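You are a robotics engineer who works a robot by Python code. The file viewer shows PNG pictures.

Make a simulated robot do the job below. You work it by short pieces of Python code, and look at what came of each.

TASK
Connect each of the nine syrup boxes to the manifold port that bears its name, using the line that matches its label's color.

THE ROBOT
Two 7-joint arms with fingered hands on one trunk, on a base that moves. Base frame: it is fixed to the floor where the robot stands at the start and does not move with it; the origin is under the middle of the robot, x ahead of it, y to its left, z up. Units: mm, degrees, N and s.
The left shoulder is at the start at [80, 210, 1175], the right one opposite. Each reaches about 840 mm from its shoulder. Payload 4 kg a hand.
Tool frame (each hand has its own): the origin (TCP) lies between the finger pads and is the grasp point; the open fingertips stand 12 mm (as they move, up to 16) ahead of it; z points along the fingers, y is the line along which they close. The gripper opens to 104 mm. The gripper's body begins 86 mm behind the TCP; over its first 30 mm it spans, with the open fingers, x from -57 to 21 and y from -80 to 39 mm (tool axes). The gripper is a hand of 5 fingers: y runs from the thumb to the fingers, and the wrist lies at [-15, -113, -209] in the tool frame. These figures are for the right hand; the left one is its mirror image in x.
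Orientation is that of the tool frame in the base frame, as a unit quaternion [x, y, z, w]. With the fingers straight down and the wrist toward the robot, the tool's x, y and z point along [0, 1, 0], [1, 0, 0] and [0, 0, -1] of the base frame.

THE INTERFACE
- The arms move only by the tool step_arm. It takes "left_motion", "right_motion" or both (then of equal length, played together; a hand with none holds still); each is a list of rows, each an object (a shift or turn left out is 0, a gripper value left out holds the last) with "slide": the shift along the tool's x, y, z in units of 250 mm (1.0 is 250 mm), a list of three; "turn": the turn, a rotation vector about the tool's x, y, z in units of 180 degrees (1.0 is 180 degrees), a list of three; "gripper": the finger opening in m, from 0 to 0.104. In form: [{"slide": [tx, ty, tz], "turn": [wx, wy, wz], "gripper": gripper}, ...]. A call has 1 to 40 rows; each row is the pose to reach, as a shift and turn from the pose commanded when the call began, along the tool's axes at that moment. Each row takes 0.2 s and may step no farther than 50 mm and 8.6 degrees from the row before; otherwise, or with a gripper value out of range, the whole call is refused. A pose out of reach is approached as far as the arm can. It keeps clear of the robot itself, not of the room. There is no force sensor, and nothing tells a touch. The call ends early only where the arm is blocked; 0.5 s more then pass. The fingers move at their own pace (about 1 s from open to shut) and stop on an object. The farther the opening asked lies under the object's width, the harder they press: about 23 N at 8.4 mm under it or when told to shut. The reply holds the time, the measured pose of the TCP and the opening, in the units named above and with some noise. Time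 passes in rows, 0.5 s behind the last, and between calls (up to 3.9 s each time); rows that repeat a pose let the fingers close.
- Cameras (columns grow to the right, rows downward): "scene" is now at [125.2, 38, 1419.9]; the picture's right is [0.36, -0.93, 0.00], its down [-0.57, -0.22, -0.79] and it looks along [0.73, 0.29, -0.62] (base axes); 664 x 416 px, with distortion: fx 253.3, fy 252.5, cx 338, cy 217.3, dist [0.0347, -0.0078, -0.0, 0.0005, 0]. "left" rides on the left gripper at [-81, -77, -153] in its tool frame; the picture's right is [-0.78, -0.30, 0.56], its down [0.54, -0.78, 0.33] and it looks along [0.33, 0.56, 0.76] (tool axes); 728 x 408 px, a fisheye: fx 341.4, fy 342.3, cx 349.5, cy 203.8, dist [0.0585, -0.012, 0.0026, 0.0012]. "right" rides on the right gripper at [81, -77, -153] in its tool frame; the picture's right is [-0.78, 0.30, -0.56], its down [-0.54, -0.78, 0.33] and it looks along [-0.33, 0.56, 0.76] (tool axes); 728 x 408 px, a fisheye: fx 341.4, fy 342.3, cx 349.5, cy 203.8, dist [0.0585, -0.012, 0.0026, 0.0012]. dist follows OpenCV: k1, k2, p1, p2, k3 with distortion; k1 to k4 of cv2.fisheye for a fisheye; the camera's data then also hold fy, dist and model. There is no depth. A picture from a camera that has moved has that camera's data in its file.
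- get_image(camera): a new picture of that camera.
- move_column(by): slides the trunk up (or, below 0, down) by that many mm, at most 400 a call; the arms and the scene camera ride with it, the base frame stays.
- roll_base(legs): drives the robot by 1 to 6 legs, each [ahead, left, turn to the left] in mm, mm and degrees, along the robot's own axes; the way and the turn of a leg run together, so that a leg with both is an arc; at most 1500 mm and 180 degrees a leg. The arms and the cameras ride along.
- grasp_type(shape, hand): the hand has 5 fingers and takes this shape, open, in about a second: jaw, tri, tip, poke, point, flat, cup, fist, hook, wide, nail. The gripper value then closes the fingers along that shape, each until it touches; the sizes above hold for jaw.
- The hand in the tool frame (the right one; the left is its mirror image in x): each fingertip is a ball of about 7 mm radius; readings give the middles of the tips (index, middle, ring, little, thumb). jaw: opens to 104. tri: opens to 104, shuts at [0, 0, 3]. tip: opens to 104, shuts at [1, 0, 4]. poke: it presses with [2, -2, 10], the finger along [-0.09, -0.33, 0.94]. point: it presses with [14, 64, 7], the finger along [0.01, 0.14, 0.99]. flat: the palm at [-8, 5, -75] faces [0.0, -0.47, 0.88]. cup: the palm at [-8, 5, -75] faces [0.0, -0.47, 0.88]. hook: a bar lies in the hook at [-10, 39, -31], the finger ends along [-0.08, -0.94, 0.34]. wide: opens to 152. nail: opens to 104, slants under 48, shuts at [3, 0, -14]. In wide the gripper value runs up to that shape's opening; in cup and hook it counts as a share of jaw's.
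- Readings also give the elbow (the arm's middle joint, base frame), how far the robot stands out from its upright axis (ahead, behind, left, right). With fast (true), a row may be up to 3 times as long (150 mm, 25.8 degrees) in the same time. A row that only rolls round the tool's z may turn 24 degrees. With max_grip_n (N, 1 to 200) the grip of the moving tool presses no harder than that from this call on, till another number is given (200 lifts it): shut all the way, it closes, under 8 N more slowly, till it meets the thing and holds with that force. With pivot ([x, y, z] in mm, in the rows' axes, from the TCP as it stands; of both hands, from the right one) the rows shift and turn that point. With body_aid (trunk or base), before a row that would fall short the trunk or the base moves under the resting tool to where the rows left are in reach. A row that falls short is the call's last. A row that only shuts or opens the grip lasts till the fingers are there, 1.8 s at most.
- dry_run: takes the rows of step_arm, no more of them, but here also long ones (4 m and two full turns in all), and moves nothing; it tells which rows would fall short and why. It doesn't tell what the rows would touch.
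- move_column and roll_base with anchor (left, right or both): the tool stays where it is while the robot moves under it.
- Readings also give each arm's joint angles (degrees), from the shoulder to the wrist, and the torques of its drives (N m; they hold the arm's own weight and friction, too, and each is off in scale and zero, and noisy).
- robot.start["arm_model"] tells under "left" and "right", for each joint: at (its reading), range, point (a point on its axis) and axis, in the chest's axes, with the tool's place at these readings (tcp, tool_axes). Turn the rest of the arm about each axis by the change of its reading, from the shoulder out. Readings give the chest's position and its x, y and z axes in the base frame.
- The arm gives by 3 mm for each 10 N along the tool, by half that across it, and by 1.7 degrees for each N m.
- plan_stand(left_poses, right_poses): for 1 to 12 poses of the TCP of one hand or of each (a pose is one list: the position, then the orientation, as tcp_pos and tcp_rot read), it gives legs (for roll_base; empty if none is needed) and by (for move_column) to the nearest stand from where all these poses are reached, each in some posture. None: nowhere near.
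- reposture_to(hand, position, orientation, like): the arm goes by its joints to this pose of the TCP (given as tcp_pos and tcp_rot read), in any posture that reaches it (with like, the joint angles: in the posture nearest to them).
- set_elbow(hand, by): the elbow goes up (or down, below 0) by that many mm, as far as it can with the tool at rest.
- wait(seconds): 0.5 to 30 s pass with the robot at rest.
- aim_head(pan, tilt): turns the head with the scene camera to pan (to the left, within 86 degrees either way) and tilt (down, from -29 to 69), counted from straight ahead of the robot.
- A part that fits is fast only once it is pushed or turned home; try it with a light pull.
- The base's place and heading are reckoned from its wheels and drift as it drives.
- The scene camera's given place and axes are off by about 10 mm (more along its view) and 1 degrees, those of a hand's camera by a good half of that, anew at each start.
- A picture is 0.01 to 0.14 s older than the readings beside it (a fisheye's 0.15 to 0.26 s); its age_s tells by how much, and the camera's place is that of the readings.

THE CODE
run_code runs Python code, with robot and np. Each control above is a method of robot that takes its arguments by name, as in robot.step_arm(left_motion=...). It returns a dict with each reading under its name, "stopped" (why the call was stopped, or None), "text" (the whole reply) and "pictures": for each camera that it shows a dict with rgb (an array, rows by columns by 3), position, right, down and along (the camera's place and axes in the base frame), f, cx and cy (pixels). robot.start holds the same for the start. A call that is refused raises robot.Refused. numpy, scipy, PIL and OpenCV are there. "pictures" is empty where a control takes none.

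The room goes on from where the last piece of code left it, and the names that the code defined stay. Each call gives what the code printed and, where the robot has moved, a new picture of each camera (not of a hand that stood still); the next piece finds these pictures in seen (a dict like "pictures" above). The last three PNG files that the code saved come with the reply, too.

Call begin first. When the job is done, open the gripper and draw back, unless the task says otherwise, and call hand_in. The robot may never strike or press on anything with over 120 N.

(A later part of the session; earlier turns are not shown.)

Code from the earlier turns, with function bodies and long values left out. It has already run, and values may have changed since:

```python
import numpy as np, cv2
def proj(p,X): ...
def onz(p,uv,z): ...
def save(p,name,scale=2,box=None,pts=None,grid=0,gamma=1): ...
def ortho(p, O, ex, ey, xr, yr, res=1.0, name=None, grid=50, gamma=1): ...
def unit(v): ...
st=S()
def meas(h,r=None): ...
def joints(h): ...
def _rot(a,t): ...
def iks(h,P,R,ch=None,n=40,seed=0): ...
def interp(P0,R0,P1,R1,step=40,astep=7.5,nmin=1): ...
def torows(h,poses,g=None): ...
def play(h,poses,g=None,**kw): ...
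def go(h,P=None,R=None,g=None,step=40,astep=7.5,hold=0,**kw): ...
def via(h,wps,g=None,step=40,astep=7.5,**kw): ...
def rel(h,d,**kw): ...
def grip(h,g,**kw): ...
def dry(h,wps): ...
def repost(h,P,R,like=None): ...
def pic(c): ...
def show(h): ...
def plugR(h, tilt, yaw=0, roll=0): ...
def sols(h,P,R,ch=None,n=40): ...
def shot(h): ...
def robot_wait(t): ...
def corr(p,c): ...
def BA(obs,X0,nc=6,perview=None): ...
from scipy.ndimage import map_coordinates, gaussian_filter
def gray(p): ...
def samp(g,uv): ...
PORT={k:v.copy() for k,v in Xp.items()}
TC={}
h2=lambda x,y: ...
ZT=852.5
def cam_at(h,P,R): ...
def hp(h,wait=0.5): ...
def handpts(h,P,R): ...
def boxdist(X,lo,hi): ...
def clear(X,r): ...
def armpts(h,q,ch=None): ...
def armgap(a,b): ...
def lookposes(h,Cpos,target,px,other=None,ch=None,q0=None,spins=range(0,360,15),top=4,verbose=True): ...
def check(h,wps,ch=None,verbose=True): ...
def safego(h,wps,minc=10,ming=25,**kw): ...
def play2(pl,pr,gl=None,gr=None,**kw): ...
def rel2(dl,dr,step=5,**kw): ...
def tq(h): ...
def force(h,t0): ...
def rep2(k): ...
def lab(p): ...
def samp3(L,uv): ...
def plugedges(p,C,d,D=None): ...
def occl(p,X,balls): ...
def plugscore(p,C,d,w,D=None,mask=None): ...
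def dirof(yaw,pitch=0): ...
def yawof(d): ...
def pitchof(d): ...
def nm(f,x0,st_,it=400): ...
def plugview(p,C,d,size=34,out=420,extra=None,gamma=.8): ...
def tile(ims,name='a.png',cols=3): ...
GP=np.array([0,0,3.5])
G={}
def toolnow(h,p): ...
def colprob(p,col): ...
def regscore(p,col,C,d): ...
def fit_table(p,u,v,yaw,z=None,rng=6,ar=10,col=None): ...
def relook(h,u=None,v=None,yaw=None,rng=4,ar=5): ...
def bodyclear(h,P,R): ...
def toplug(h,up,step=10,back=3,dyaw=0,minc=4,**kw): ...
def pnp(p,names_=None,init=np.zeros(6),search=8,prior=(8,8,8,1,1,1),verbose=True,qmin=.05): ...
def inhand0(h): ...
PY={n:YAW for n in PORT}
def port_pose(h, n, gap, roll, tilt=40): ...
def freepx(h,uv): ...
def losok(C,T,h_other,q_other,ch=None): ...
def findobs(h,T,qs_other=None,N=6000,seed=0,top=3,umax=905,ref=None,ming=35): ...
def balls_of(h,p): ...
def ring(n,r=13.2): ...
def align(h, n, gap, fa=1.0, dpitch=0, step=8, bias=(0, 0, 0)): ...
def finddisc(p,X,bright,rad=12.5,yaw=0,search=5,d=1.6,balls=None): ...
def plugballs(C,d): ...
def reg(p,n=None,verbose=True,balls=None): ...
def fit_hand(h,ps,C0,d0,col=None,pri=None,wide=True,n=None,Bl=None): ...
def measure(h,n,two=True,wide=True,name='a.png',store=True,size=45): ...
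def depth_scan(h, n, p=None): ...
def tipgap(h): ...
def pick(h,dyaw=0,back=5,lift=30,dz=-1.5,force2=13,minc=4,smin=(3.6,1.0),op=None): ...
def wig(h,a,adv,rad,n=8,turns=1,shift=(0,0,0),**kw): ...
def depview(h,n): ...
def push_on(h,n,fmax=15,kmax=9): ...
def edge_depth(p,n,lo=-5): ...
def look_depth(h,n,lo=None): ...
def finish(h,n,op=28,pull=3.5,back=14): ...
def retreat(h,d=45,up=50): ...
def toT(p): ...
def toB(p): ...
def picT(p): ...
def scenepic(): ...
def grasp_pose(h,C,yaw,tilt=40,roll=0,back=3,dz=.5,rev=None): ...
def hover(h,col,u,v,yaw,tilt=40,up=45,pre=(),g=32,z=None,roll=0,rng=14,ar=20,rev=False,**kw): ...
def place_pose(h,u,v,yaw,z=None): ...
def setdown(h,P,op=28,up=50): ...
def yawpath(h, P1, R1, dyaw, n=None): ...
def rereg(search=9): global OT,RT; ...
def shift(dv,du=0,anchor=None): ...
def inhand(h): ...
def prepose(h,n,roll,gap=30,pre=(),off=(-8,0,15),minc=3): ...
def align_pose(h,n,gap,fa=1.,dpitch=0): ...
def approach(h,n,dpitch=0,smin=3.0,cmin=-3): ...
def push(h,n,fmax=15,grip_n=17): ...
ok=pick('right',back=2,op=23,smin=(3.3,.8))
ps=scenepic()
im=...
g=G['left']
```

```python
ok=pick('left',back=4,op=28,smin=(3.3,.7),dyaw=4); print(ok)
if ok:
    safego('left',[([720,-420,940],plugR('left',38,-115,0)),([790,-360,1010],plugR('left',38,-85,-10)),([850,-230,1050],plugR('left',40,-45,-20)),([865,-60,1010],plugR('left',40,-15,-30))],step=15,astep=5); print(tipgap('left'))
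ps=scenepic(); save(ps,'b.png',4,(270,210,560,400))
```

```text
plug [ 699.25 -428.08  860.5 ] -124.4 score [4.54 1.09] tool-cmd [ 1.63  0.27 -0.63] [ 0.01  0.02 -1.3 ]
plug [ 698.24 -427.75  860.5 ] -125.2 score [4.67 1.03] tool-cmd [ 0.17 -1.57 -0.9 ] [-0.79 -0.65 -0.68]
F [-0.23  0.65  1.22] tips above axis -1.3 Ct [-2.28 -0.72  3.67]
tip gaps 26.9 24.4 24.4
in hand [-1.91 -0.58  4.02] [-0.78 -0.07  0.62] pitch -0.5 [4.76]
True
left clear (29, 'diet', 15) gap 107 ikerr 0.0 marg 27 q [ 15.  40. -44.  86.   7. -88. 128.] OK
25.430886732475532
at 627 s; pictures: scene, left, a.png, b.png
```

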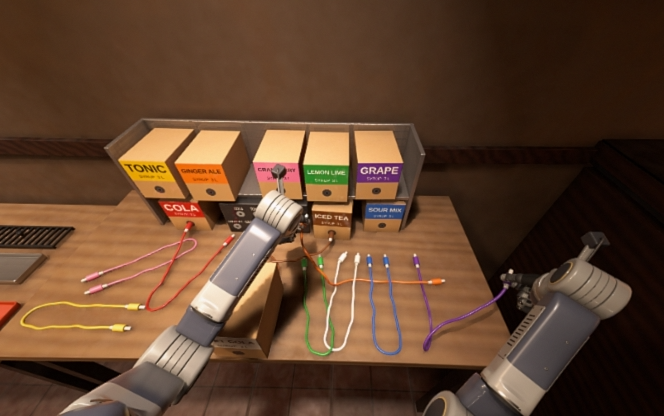

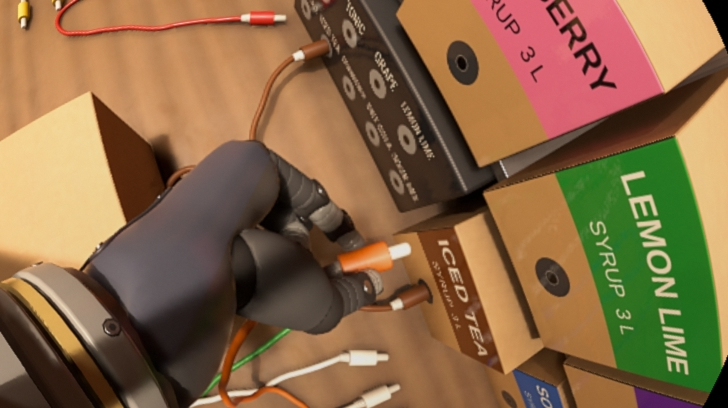

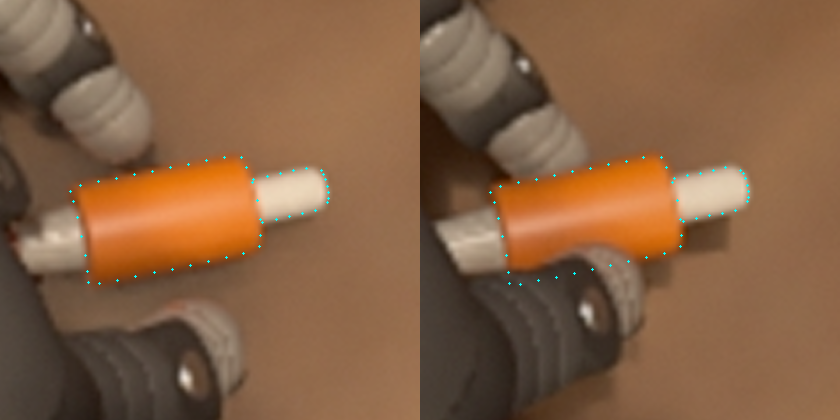

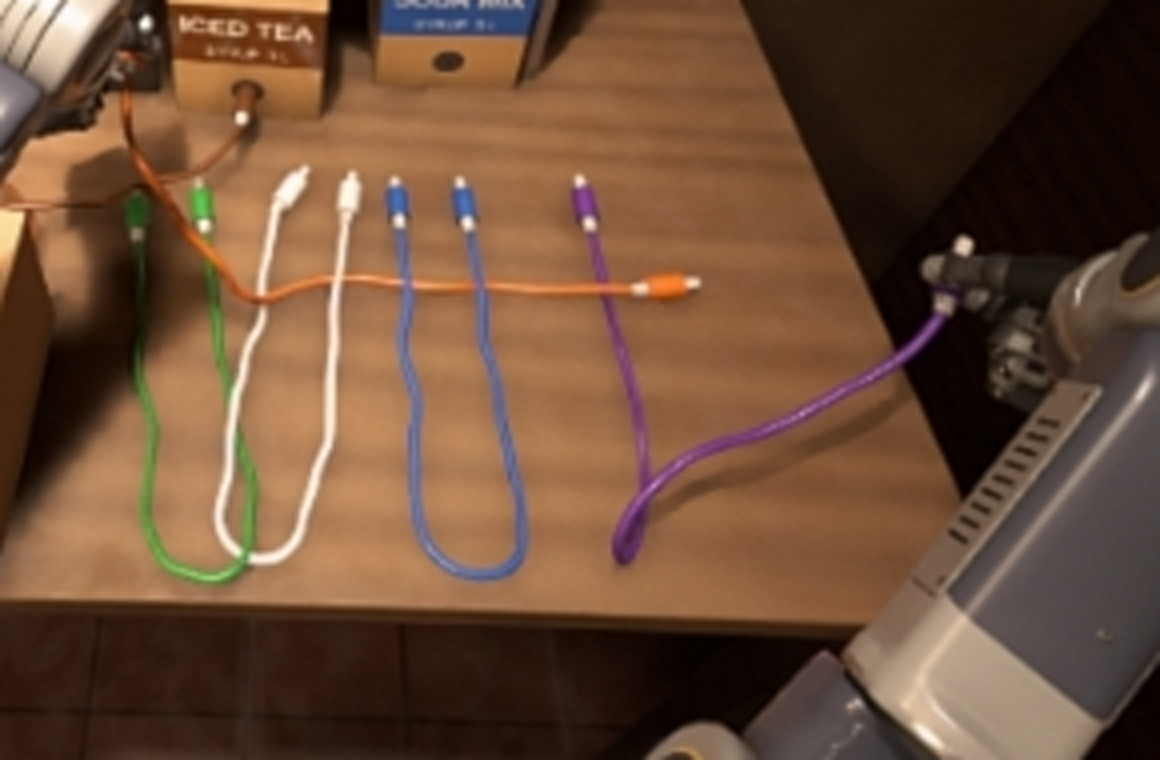

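```python
print(onz(ps,[(490,282.5),(456,210),(515,345)],ZT))
im=inhand('right')
P,R0=place_pose('right',835,-515,-18); R=plugR('right',30,-18,0); P=np.array([835,-515,ZT+9])-R@G['right']['Ct']
if safego('right',[([760,-540,960],plugR('right',32,-18,15)),(P+[0,0,25],R)],step=15,astep=5,minc=5):
    t0=tq('right'); go('right',P+[0,0,2],step=6); print(force('right',t0))
    grip('right',44,max_grip_n=15); grip('right',44); rel('right',[0,0,60],step=12)
    safego('right',[([720,-480,1040],plugR('right',40,0,20))])
ps=scenepic(); save(ps,'b.png',4,(270,210,560,400))
```

```text
[[ 761.05 -607.74  852.5 ]
 [1072.21 -616.31  852.5 ]
 [ 588.62 -591.45  852.5 ]]
in hand [ 2.71 -0.39  4.72] [0.93 0.07 0.36] [4.54] 26.6
right clear (25, 'table', 0) gap 232 ikerr 0.0 marg 23 q [-17.  32.  29.  65. -58. -74. 113.] OK
[-1.04  0.59  1.55]
right clear (77, 'table', 0) gap 221 ikerr 0.0 marg 21 q [-20.  17.  37. 120. -19. -94.  81.] OK
at 637 s; pictures: scene, right, b.png
```

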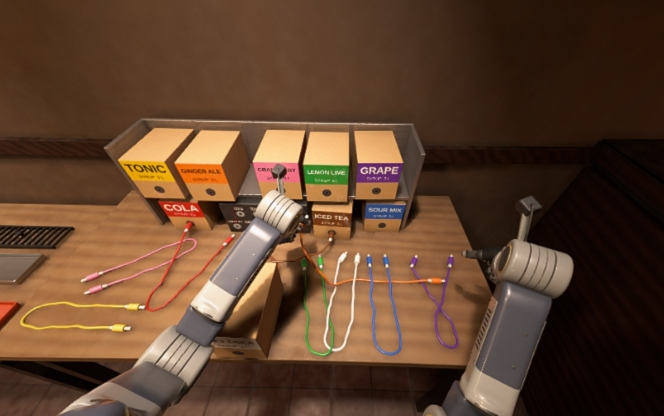

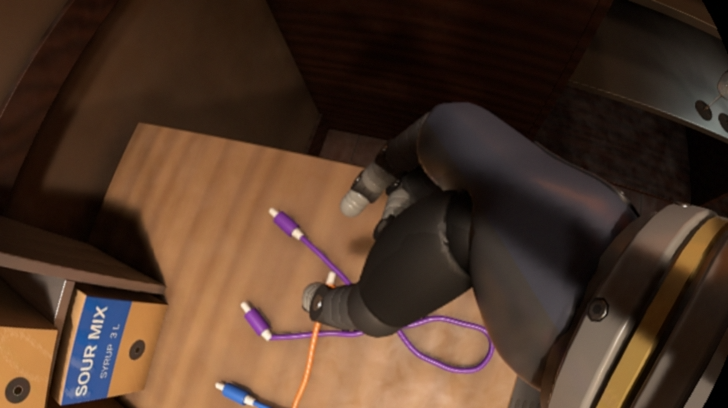

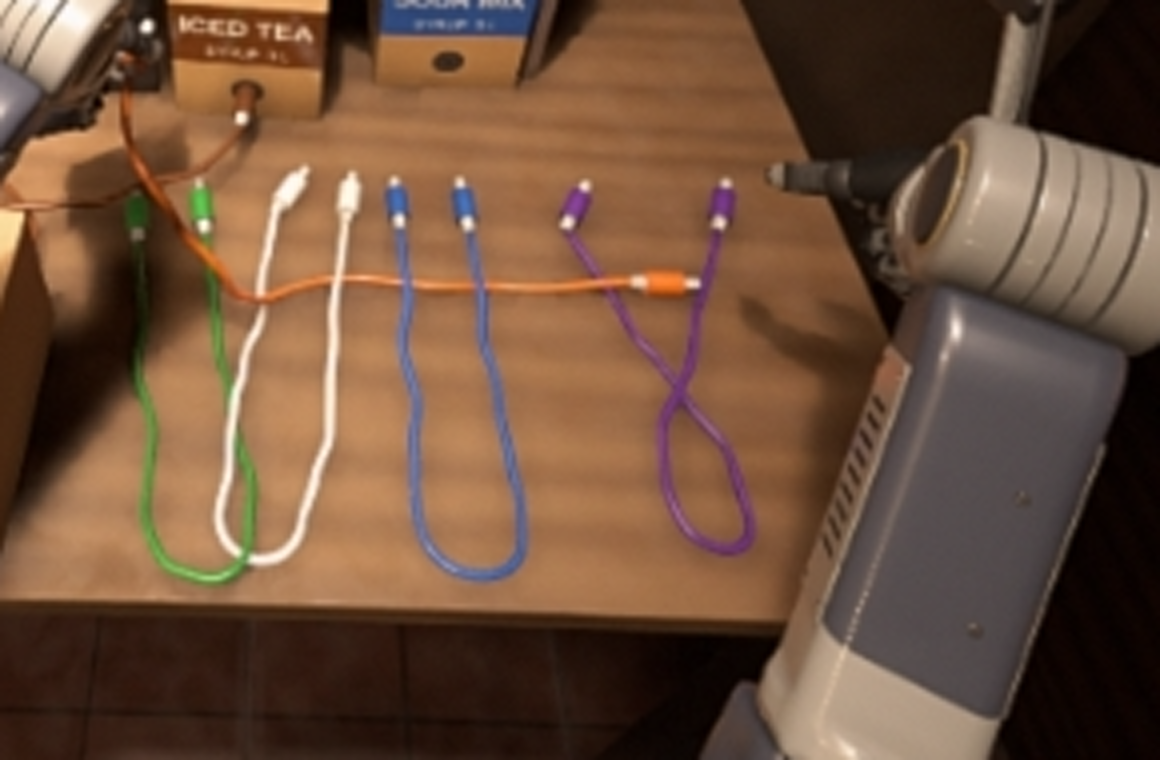

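```python
lib22=r'''
def cord_hover(h,col,u,v,hyaw,tilt=15,pre=(),op=20,zc=3,rng=14):
    R=plugR(h,tilt,hyaw,0); C=np.array([u,v,ZT+7.]); P=C-R@GP; d=unit(R@(GP-TC[h]['position']))
    if not safego(h,list(pre)+[(P+d*20/d[2],R)],g=op,minc=5): raise RuntimeError('not moved')
    p=hp(h); y=R[:,1]; x=np.cross(y,[0,0,1]); cp=colprob(p,col); ts=np.arange(-rng,rng+.1,.5); C[2]=ZT+zc
    sc=[np.mean(samp(cp,proj(p,np.array([C+y*(t+s_)+x*k for s_ in (-2,0,2) for k in (-3,0,3)])))) for t in ts]
    t=ts[int(np.argmax(gaussian_filter(np.array(sc),1.5)))]; C=C+y*t; print('cord at',C,round(max(sc),2))
    G[h]=dict(cord=(np.array([C[0],C[1],ZT+7.])-R@GP-(p['T'][0]-st.cmd[h][0]),R),col=col)
    save(p,'a.png',4,(270,170,430,350),pts=proj(p,C))
def cord_pick(h,lift=20):
    P,R=G[h]['cord']; go(h,P+[0,0,12],R,step=8); t0=tq(h); go(h,P+[0,0,.5],R,step=4)
    for k in range(3):
        if force(h,t0)[2]<-1.5: break
        rel(h,[0,0,-1])
    print(force(h,t0)); grip(h,0,max_grip_n=6); rel(h,[0,0,lift],step=5); print('gap',round(tipgap(h),1))
'''
exec(lib22)
pc=ps; cp=colprob(ps,'blue'); print(onz(ps,[(270+475/4,210+572/4)],ZT+3))
cord_hover('right','blue',574,-292,88,pre=[([650,-380,1000],plugR('right',25,45,10)),([600,-310,950],plugR('right',15,88,0))])
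```

```text
[[ 572.33 -275.68  855.5 ]]
right clear (19, 'table', 0) gap 212 ikerr 0.0 marg 16 q [-30. -34.  14. 124.   7. -51.  25.] OK
cord at [ 572.5  -291.95  855.5 ] 0.88
at 641 s; pictures: scene, right, a.png
```

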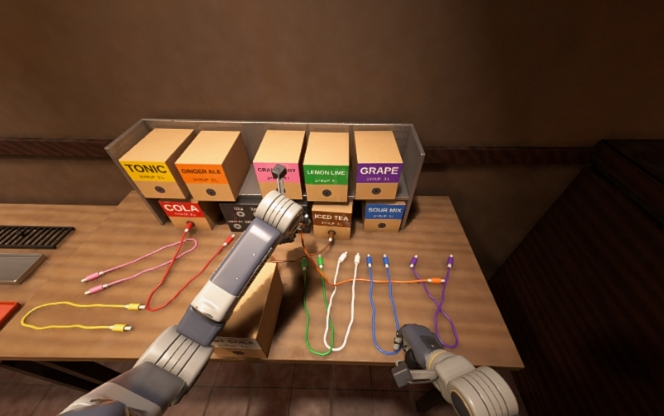

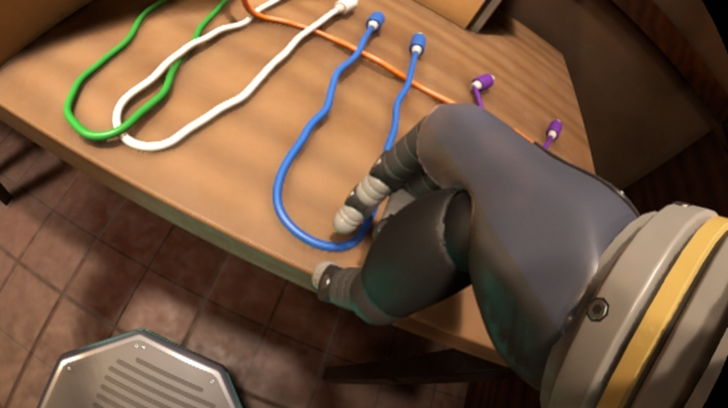

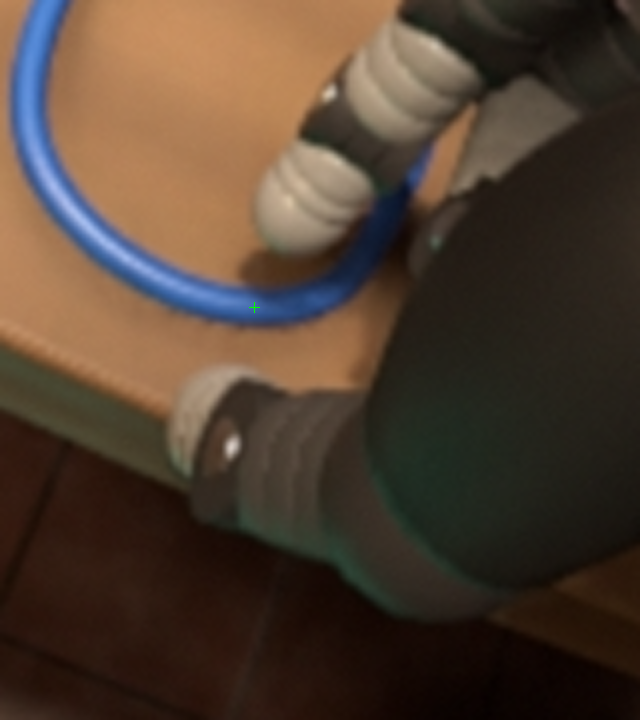

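```python
P,R=G['right']['cord']; G['right']['cord']=(P+[-1.5,7,0],R)
cord_pick('right')
Pb=st.cmd['right'][0].copy()
safego('right',[(Pb+[8,0,45],None),(Pb+[25,0,90],None),(Pb+[48,0,130],None)],step=12,minc=5); print(tipgap('right'))
ps=scenepic(); save(ps,'b.png',4,(270,210,560,400))
```

```text
[ 1.32  1.04 -1.88]
gap 8.6
right clear (41, 'table', 0) gap 183 ikerr 0.0 marg 13 q [-32.  -2.  26. 134.   8. -93.  16.] OK
9.734988443752771
at 650 s; pictures: scene, right, b.png
```

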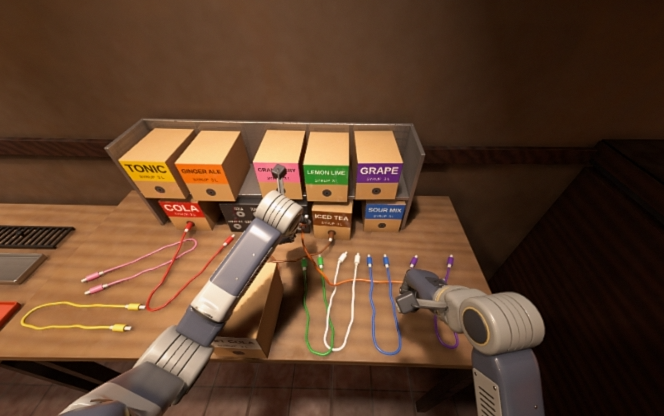

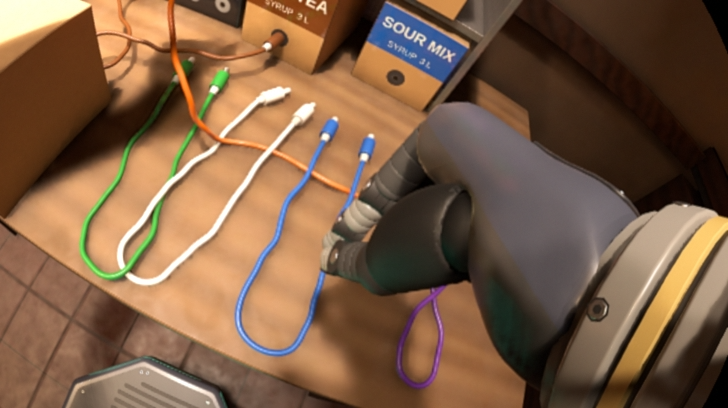

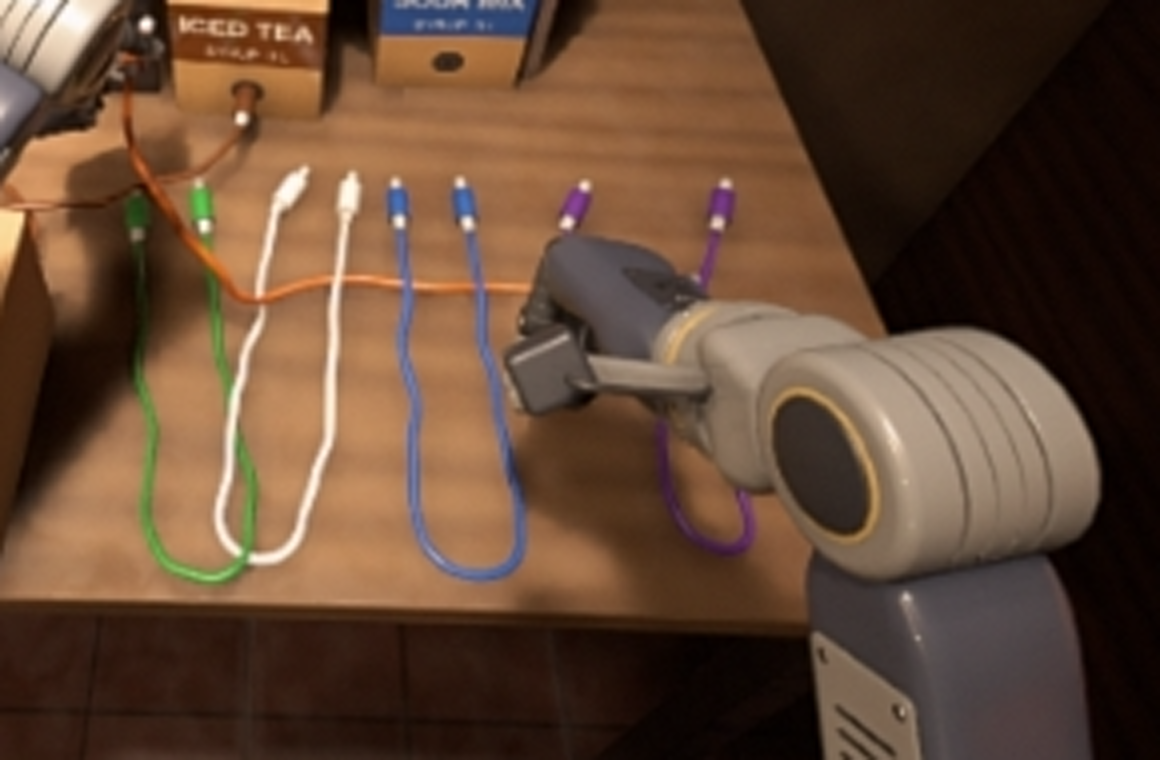

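```python
def cord_pick(h,lift=20,fz=5.5):
    P,R=G[h]['cord']; go(h,P+[0,0,12],R,step=8); t0=tq(h); go(h,P+[0,0,0],R,step=4)
    for k in range(6):
        if force(h,t0)[2]<-fz+1: break
        rel(h,[0,0,-1])
    print(force(h,t0),meas(h)[0]); grip(h,0,max_grip_n=6); print('gap',round(tipgap(h),1)); rel(h,[0,0,lift],step=4); print('gap',round(tipgap(h),1)); return tipgap(h)>13
cord_hover('right','blue',571,-283,88,tilt=20,op=18)
print(cord_pick('right'))
```

```text
right clear (19, 'table', 0) gap 193 ikerr 0.0 marg 13 q [-29. -36.  15. 123.  15. -47.  22.] OK
cord at [ 570.5  -282.98  855.5 ] 0.91
[ 1.02  0.75 -4.66] [ 570.98 -283.59  862.4 ]
gap 27.2
gap 10.4
False
at 660 s; pictures: scene, right, a.png
```

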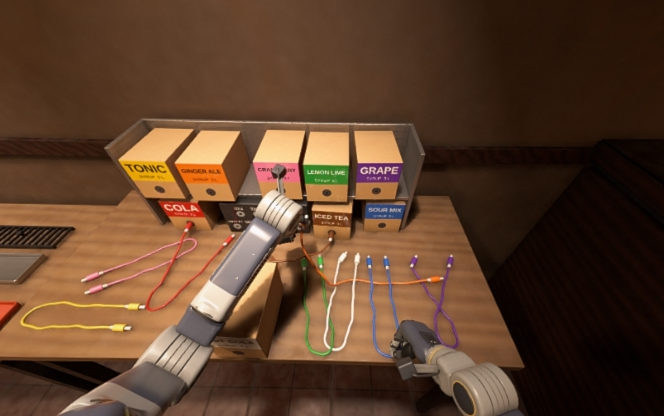

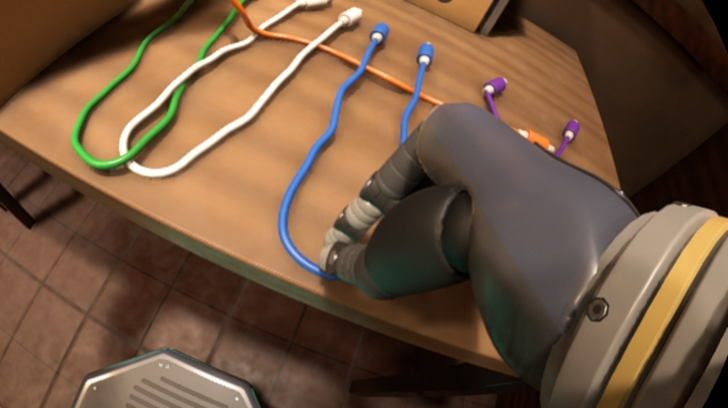

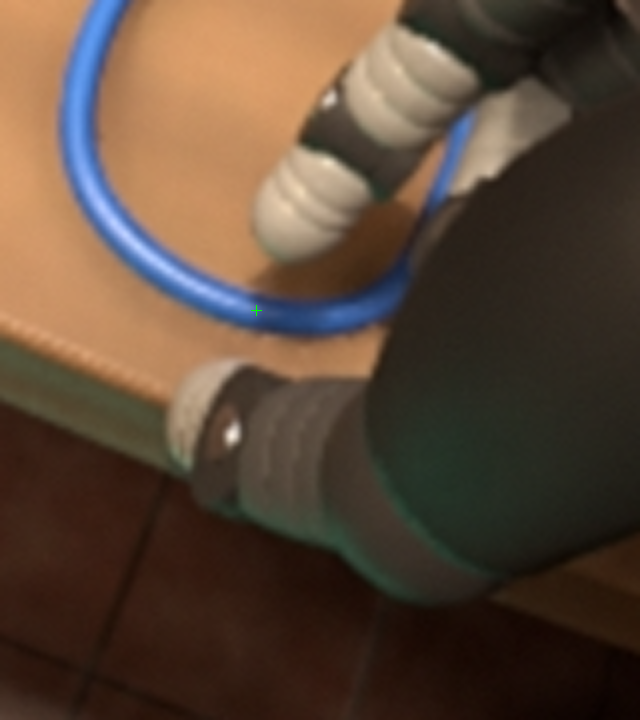

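```python
rel('right',[0,0,50],g=30,max_grip_n=15)
safego('right',[([680,-380,1010],plugR('right',30,30,10)),([700,-360,1000],plugR('right',35,0,10))])
def oview(p,name='a.png',vr=(-20,-520),ur=(930,540),res=.6): return ortho(p,[0,0,ZT+6],[0,1,0],[1,0,0],vr,ur,res,name,50)
safego('left',[([865,60,990],plugR('left',40,0,-30)),([860,150,975],plugR('left',40,5,-30))],step=10,astep=4); print(tipgap('left'))
ps=scenepic(); oview(ps,vr=(100,-520))
```

```text
right clear (73, 'table', 0) gap 157 ikerr 0.0 marg 14 q [ -30.    8.   11.  117.  -39. -101.  107.] OK
left clear (11, 'diet', 4) gap 173 ikerr 0.0 marg 27 q [ 36.  33. -40.  86.   3. -83. 123.] OK
25.517445013166974
at 671 s; pictures: scene, right, left, a.png
```

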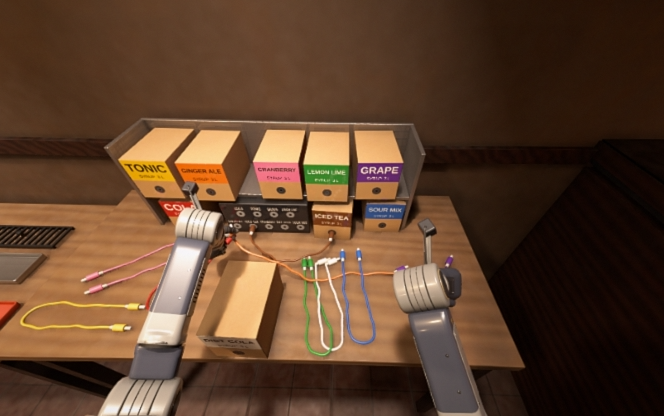

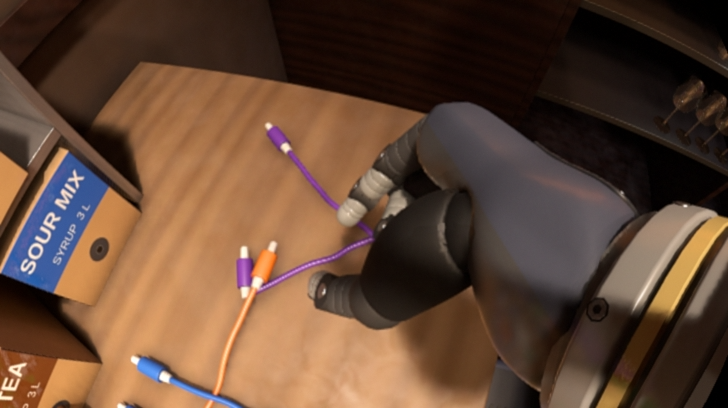

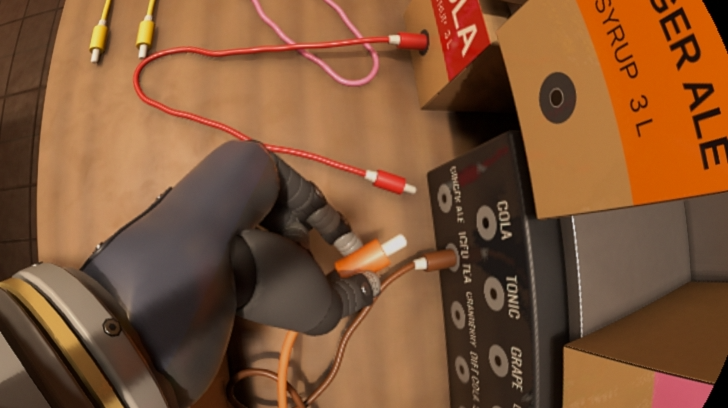

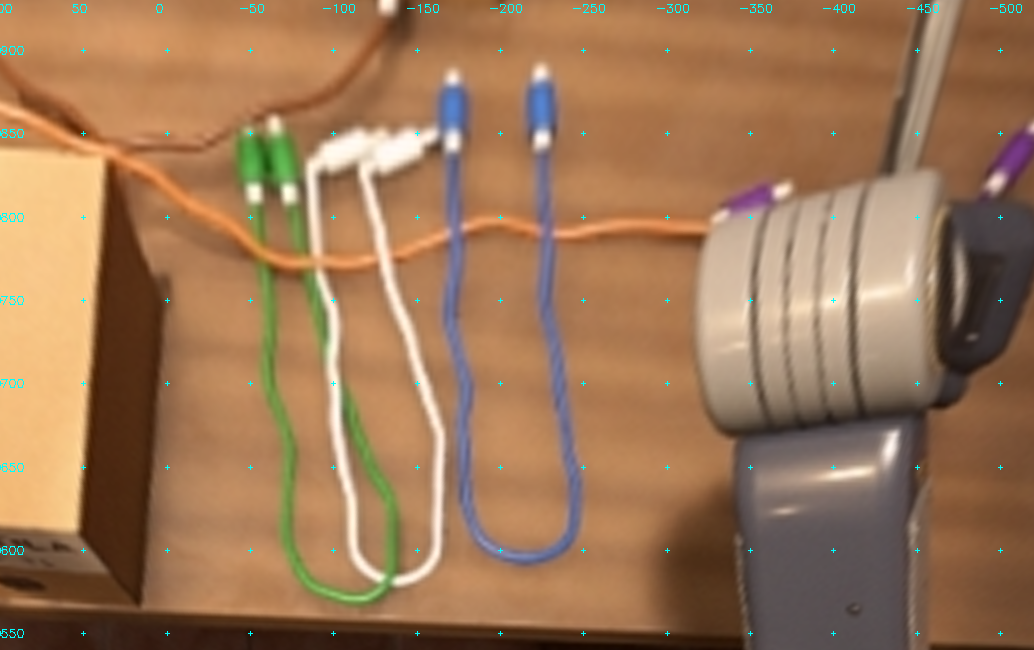

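```python
im=inhand('left'); g=G['left']; R=plugR('left',38,10,-28); P=np.array([868,165,876.])-R@g['Ct']
if safego('left',[(P+[0,0,30],R),(P,R)],step=10,astep=4,minc=-1):
    grip('left',42,max_grip_n=15); grip('left',42)
    safego('left',[(P+[-5,20,45],R),([830,160,1040],plugR('left',42,-15,-30)),([760,100,1110],plugR('left',50,-40,-25))],minc=-1,step=20)
safego('right',[([690,-440,1040],plugR('right',40,15,20))])
ps=scenepic(); oview(ps,vr=(260,-540),ur=(990,540),res=.7)
```

```text
in hand [-3.46 -0.84  4.82] [-0.91  0.03  0.42] [4.63] 25.2
left clear (-25, 'diet', 10) gap 301 ikerr 0.0 marg 35 q [ 35.  29. -41.  72.  -3. -70. 128.] OK
NOT MOVED
right clear (140, 'table', 0) gap 333 ikerr 0.1 marg 17 q [ -8.   9.  26. 128.  -4. -96.  74.] OK
at 673 s; pictures: scene, right, a.png
```

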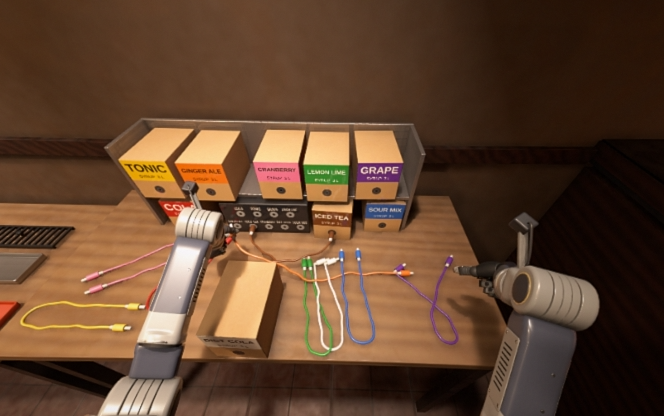

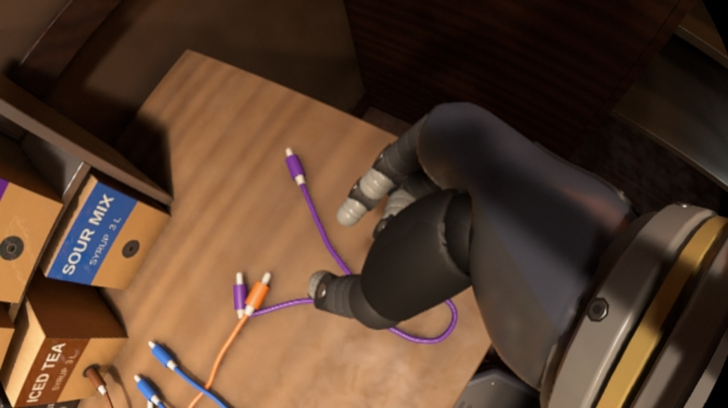

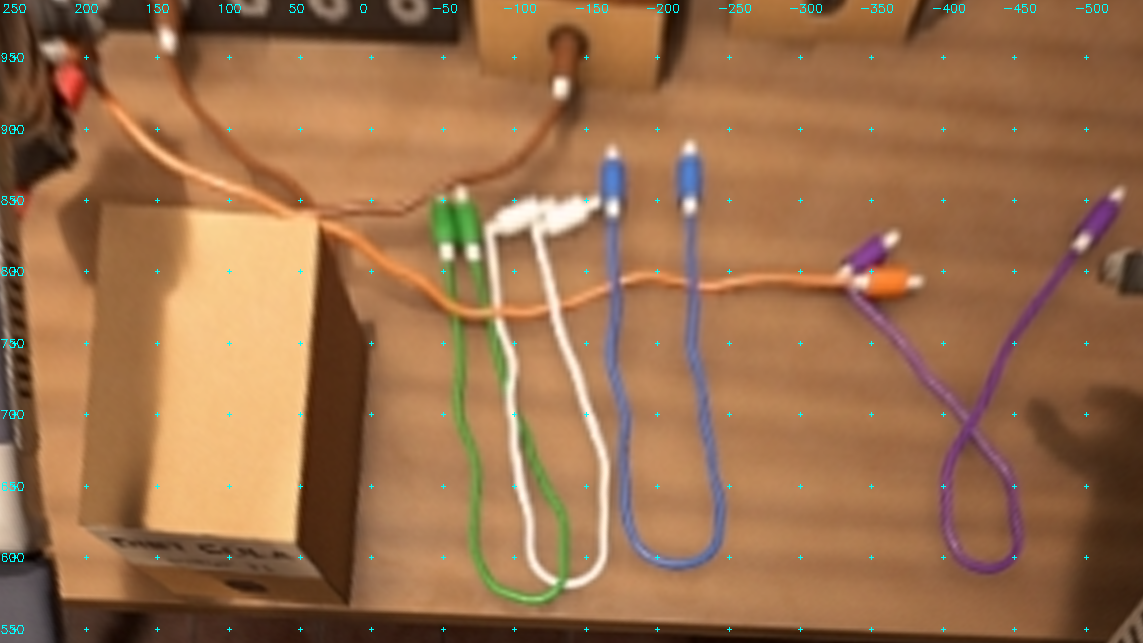

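```python
R=plugR('left',24,5,-25); P=np.array([885,172,873.])-R@g['Ct']
if safego('left',[(P+[0,0,50],R),(P,R)],step=10,astep=4,minc=-1):
    grip('left',40,max_grip_n=15); grip('left',40)
    safego('left',[(P+[-5,15,45],R),([830,160,1040],plugR('left',42,-15,-30)),([760,100,1110],plugR('left',50,-40,-25))],minc=-1,step=20)
ps=scenepic(); oview(ps,vr=(260,-540),ur=(990,540),res=.7)
```

```text
left clear (0, 'table', 0) gap 350 ikerr 0.0 marg 31 q [ 31.  41. -40.  59.   9. -76. 112.] OK
left clear (22, 'table', 0) gap 354 ikerr 0.0 marg 19 q [ 52.  32. -34. 115.  36. -96.  81.] OK
at 685 s; pictures: scene, left, a.png
```

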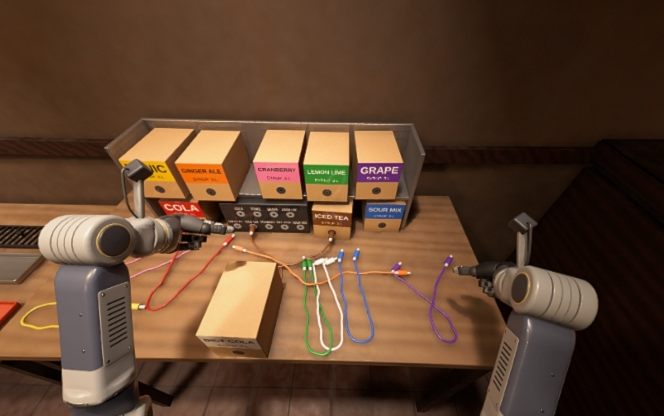

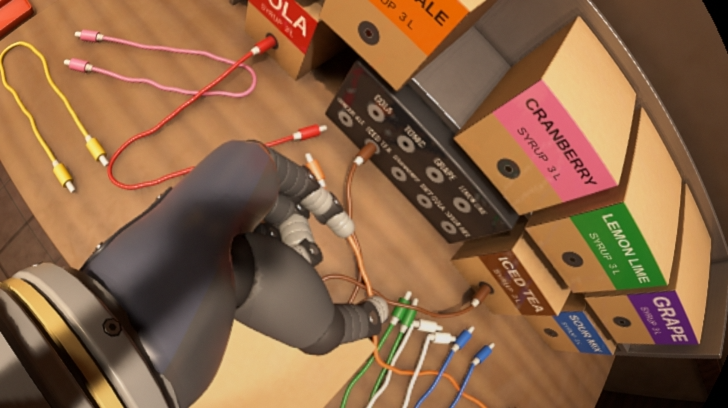

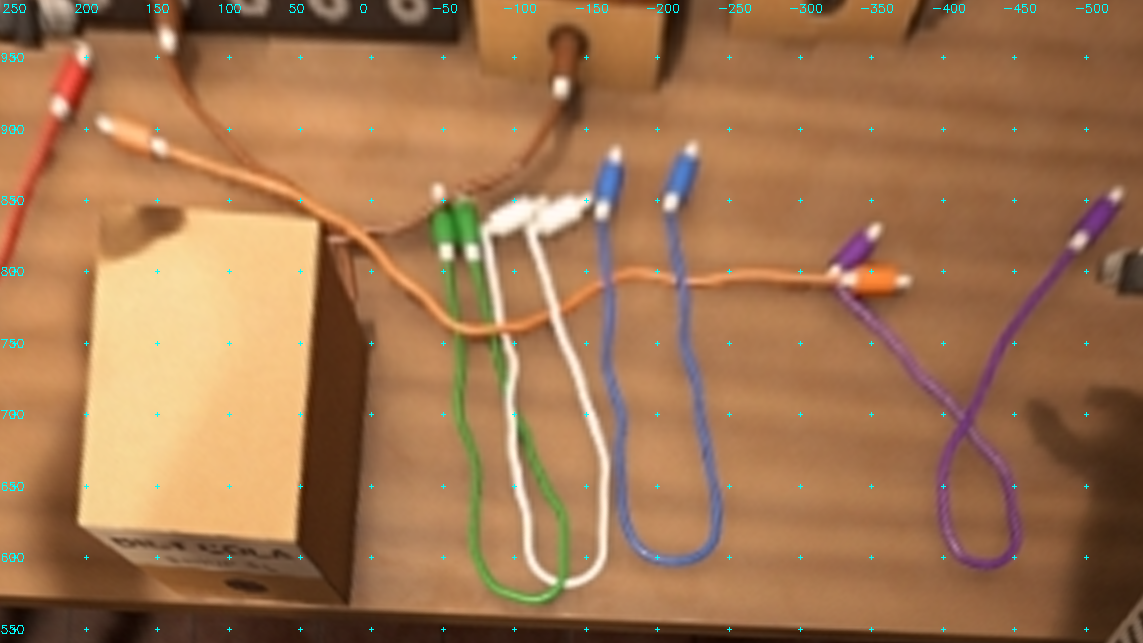

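```python
im=hover('right','blue',866,-217,-12,tilt=38,pre=[([800,-290,980],plugR('right',38,-5,5))],g=28)
g=G['right']; print(bodyclear('right',*grasp_pose('right',g['C'],g['yaw'],38)))
ok=pick('right',back=4,op=27,dyaw=4); print(ok)
```

```text
right clear (37, 'diet', 12) gap 72 ikerr 0.1 marg 18 q [-39.  51.   4.  31. -53. -92. 154.] OK
plug [ 861.45 -213.86  860.5 ] -19.6 score [4.94 1.47] tool-cmd [-2.74  1.39 -2.36] [-1.91  0.87 -2.46]
((np.float64(11.097821812997324), 'diet', 5), np.float64(0.10530342731142202))
plug [ 861.66 -215.26  860.5 ] -18.6 score [4.74 1.41] tool-cmd [0.45 0.21 0.39] [ 0.38 -0.44 -0.11]
plug [ 862.26 -215.37  860.5 ] -19.4 score [5.03 1.49] tool-cmd [1.34 0.35 0.73] [1.36 0.77 1.24]
F [ 1.88 -0.91 -3.64] tips above axis -0.7 Ct [3.35 0.33 5.32]
tip gaps 30.4 26.3 26.3
in hand [ 3.47 -1.53  5.51] [0.78 0.05 0.63] pitch -0.6 [5.33]
True
at 697 s; pictures: scene, right, a.png
```

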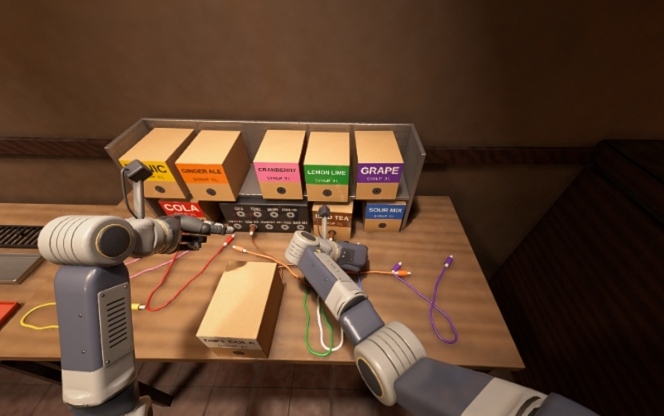

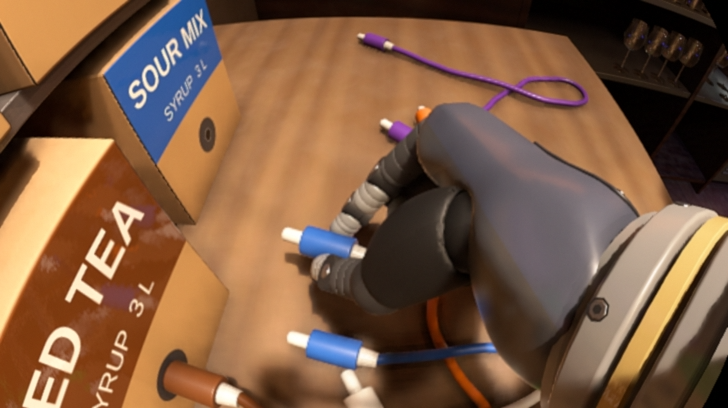

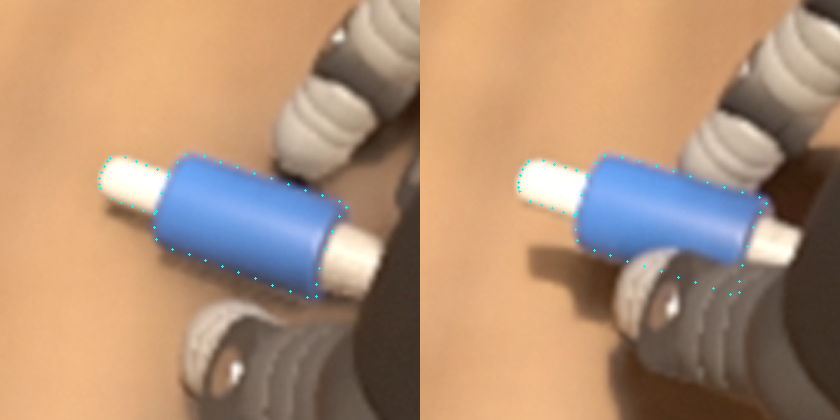

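```python
PY['SOUR']=-2.
prepose('right','SOUR',20,gap=28,pre=[([860,-240,930],None)],off=(-15,0,35)); im=inhand('right')
out=findobs('left',PORT['SOUR']+[-20,0,0],[joints('right'),G['right']['qf']],N=14000,umax=880)
```

```text
final [-18.  42.  13.  46. -37. -60. 125.] 0.0 (np.float64(16.42322378643155), 'rack', 0)
right clear (13, 'table', 0) gap 101 ikerr 0.0 marg 21 q [-21.  33.  13.  60. -35. -65. 123.] OK
in hand [ 3.5  -1.87  5.67] [0.79 0.05 0.61] [5.21] 26.3
611 P [ 774. -190.  959.] cam [ 866.  -83. 1091.] q [ 11.  40. -34.  62.  62. -84.  81.] 26 diet 40
629 P [ 786. -166.  932.] cam [ 816.  -49. 1083.] q [ 17.  28. -41.  82.  37. -75. 118.] 24 diet 65
661 P [ 830. -183.  964.] cam [ 821.  -42. 1095.] q [ 13.  28. -38.  81.  34. -63. 129.] 23 diet 37
at 701 s; pictures: scene, right
```

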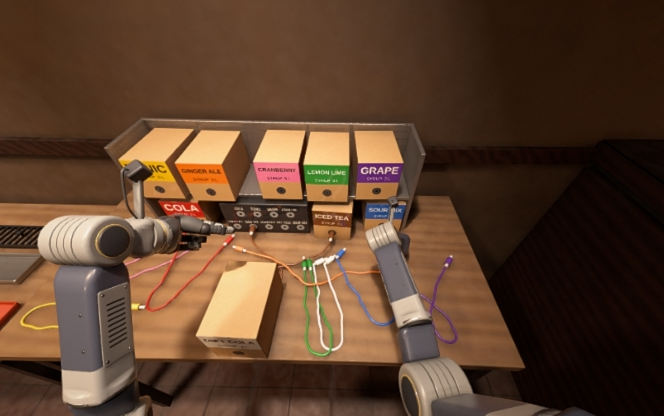

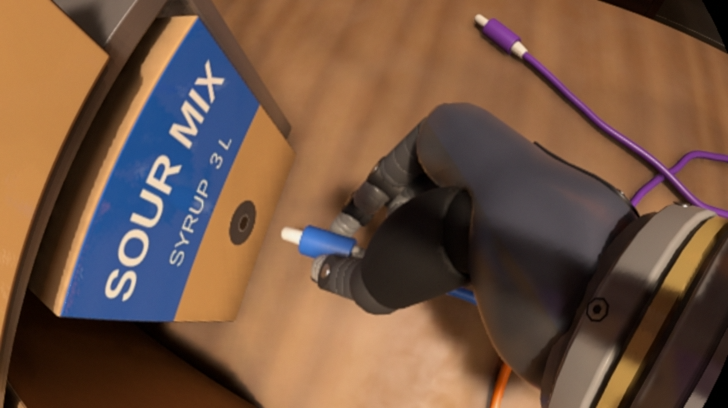

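```python
def goobs(h,o,pre=()):
    return safego(h,list(pre)+[(o[1]+[0,0,80],o[2]),(o[1],o[2])],g=0)
def plug_in(h,n,dpitch=0):
    if not approach(h,n,dpitch): print('not aligned'); return False
    ims=list(G[h]['ims'])
    ok=push(h,n); ims.append(depview(h,n))
    if ok: ok=finish(h,n); ims[-1]=depview(h,n)
    tile(ims); return ok
if goobs('left',out[1],pre=[([780,-20,1100],plugR('left',50,-50,-25))]):
    print(plug_in('right','SOUR'))
```

```text
left clear (24, 'diet', 16) gap 24 ikerr 0.0 marg 20 q [ 16.  27. -40.  82.  36. -75. 117.] OK
NOT MOVED
at 701 s; pictures: scene
```

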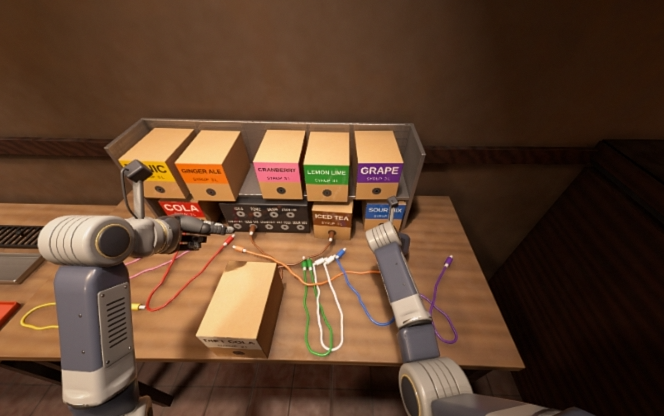

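```python
def goobs(h,o,pre=(),up=70,side=50):
    sg=1 if h=='left' else -1
    return safego(h,list(pre)+[(o[1]+[0,sg*side,up],o[2]),(o[1],o[2])],g=0)
if goobs('left',out[1],pre=[([780,-20,1100],plugR('left',50,-50,-25))]):
    print(plug_in('right','SOUR'))
```

```text
left clear (24, 'diet', 16) gap 65 ikerr 0.0 marg 20 q [ 16.  28. -41.  82.  36. -75. 118.] OK
 reg right 1 seen [ 0.9 -0.4  0.3  0.   0.   0. ]; reg left 3 seen [ 0.2 -0.5  0.6 -0.1 -0.  -0.1];
tip-port [-27.24  -1.77   0.15] yaw/pitch 1.4 2.3 score [5.05, 4.61] Ct [ 2.86 -1.02  6.89] dt [0.8  0.01 0.61] w 8.5
right clear (14, 'table', 0) gap 65 ikerr 0.0 marg 47 q [-20.  40.  13.  52. -36. -66. 125.] OK
final clearance 12 ('rack', 0) reach True
 reg right 1 seen [ 0.6 -0.7  0.2  0.   0.   0. ]; reg left 3 seen [ 0.2 -0.6  0.7 -0.1  0.  -0.1];
tip-port [-5.82  1.15  0.02] yaw/pitch -0.6 1.3 score [4.9, 4.59] Ct [ 2.94 -0.64  7.44] dt [0.81 0.02 0.59] w 9.8
 reg right 1 seen [ 1.1 -1.2  0.3  0.1  0.   0. ]; reg left 3 seen [ 0.2 -0.7  0.8 -0.1  0.  -0.1];
tip-port [-3.37  1.39  0.4 ] yaw/pitch 0.3 -1.4 score [4.79, 4.67] Ct [ 3.1  -1.34  6.55] dt [0.79 0.02 0.61] w 8.7
not aligned
False
at 710 s; pictures: scene, right, left, a.png
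```

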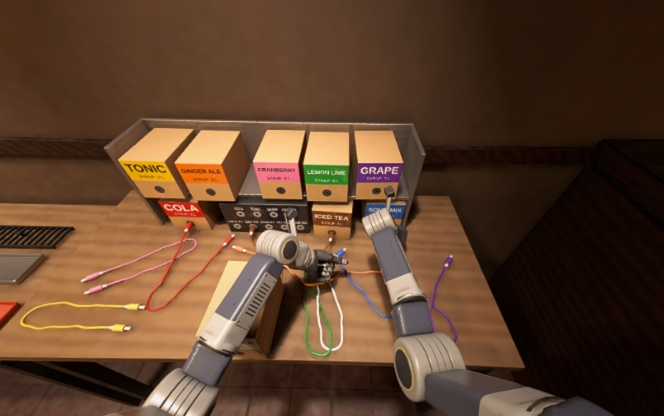

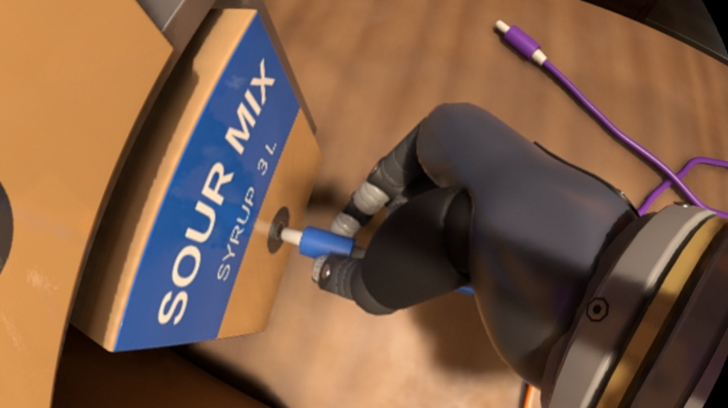

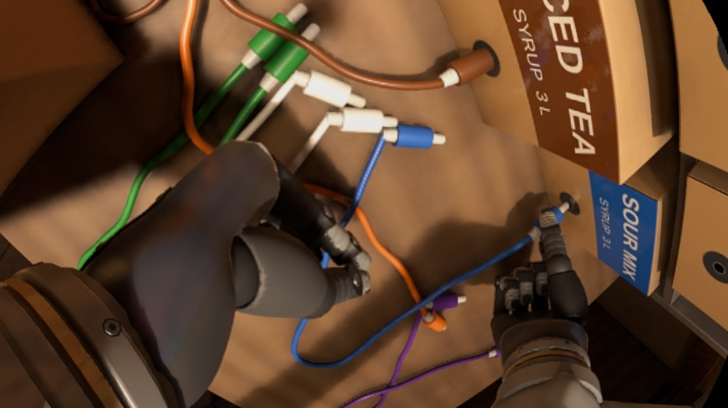

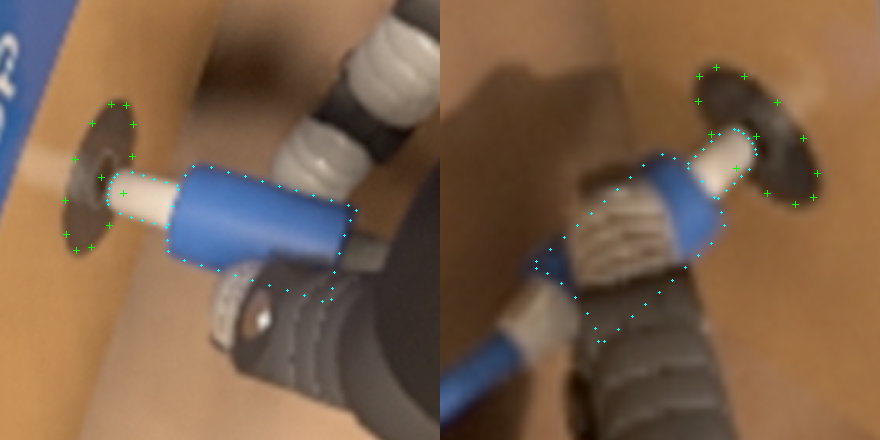

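```python
def plug_in(h,n,dpitch=0,skip=False):
    if not skip: approach(h,n,dpitch)
    g=G[h]
    if np.hypot(*g['e'][1:])>2 or min(g['s2'])<3: print('not aligned'); return False
    ims=list(g['ims']); g['e']=g['e']*[1,1.3,1.3]
    ok=push(h,n); ims.append(depview(h,n))
    if ok: ok=finish(h,n); ims[-1]=depview(h,n)
    tile(ims); return ok
print(plug_in('right','SOUR',skip=True))
```

```text
enter [ 1.87 -0.38  0.14] (2.6, 53.4, 3.1)
0 [ 3.86 -0.51 -0.15] (5.1, 51.4, 5.6) 22.6
1 [ 4.38 -1.12  0.28] (7.1, 51.0, 7.3) 22.6
2 [ 6.97 -0.7  -0.11] (7.9, 50.2, 9.2) 22.6
3 [10.76 -1.17 -0.96] (8.8, 48.9, 10.3) 23.4
4 [ 8.17 -1.79  0.07] (13.0, 27.5, 13.4) 23.7
seat [10.49 -0.62  0.27]
pull [-4.82  1.06  4.64] depth (13.5, 24.8, 12.5)
free depth (13.2, 28.3, -0.3)
True
at 743 s; pictures: scene, right, a.png
```

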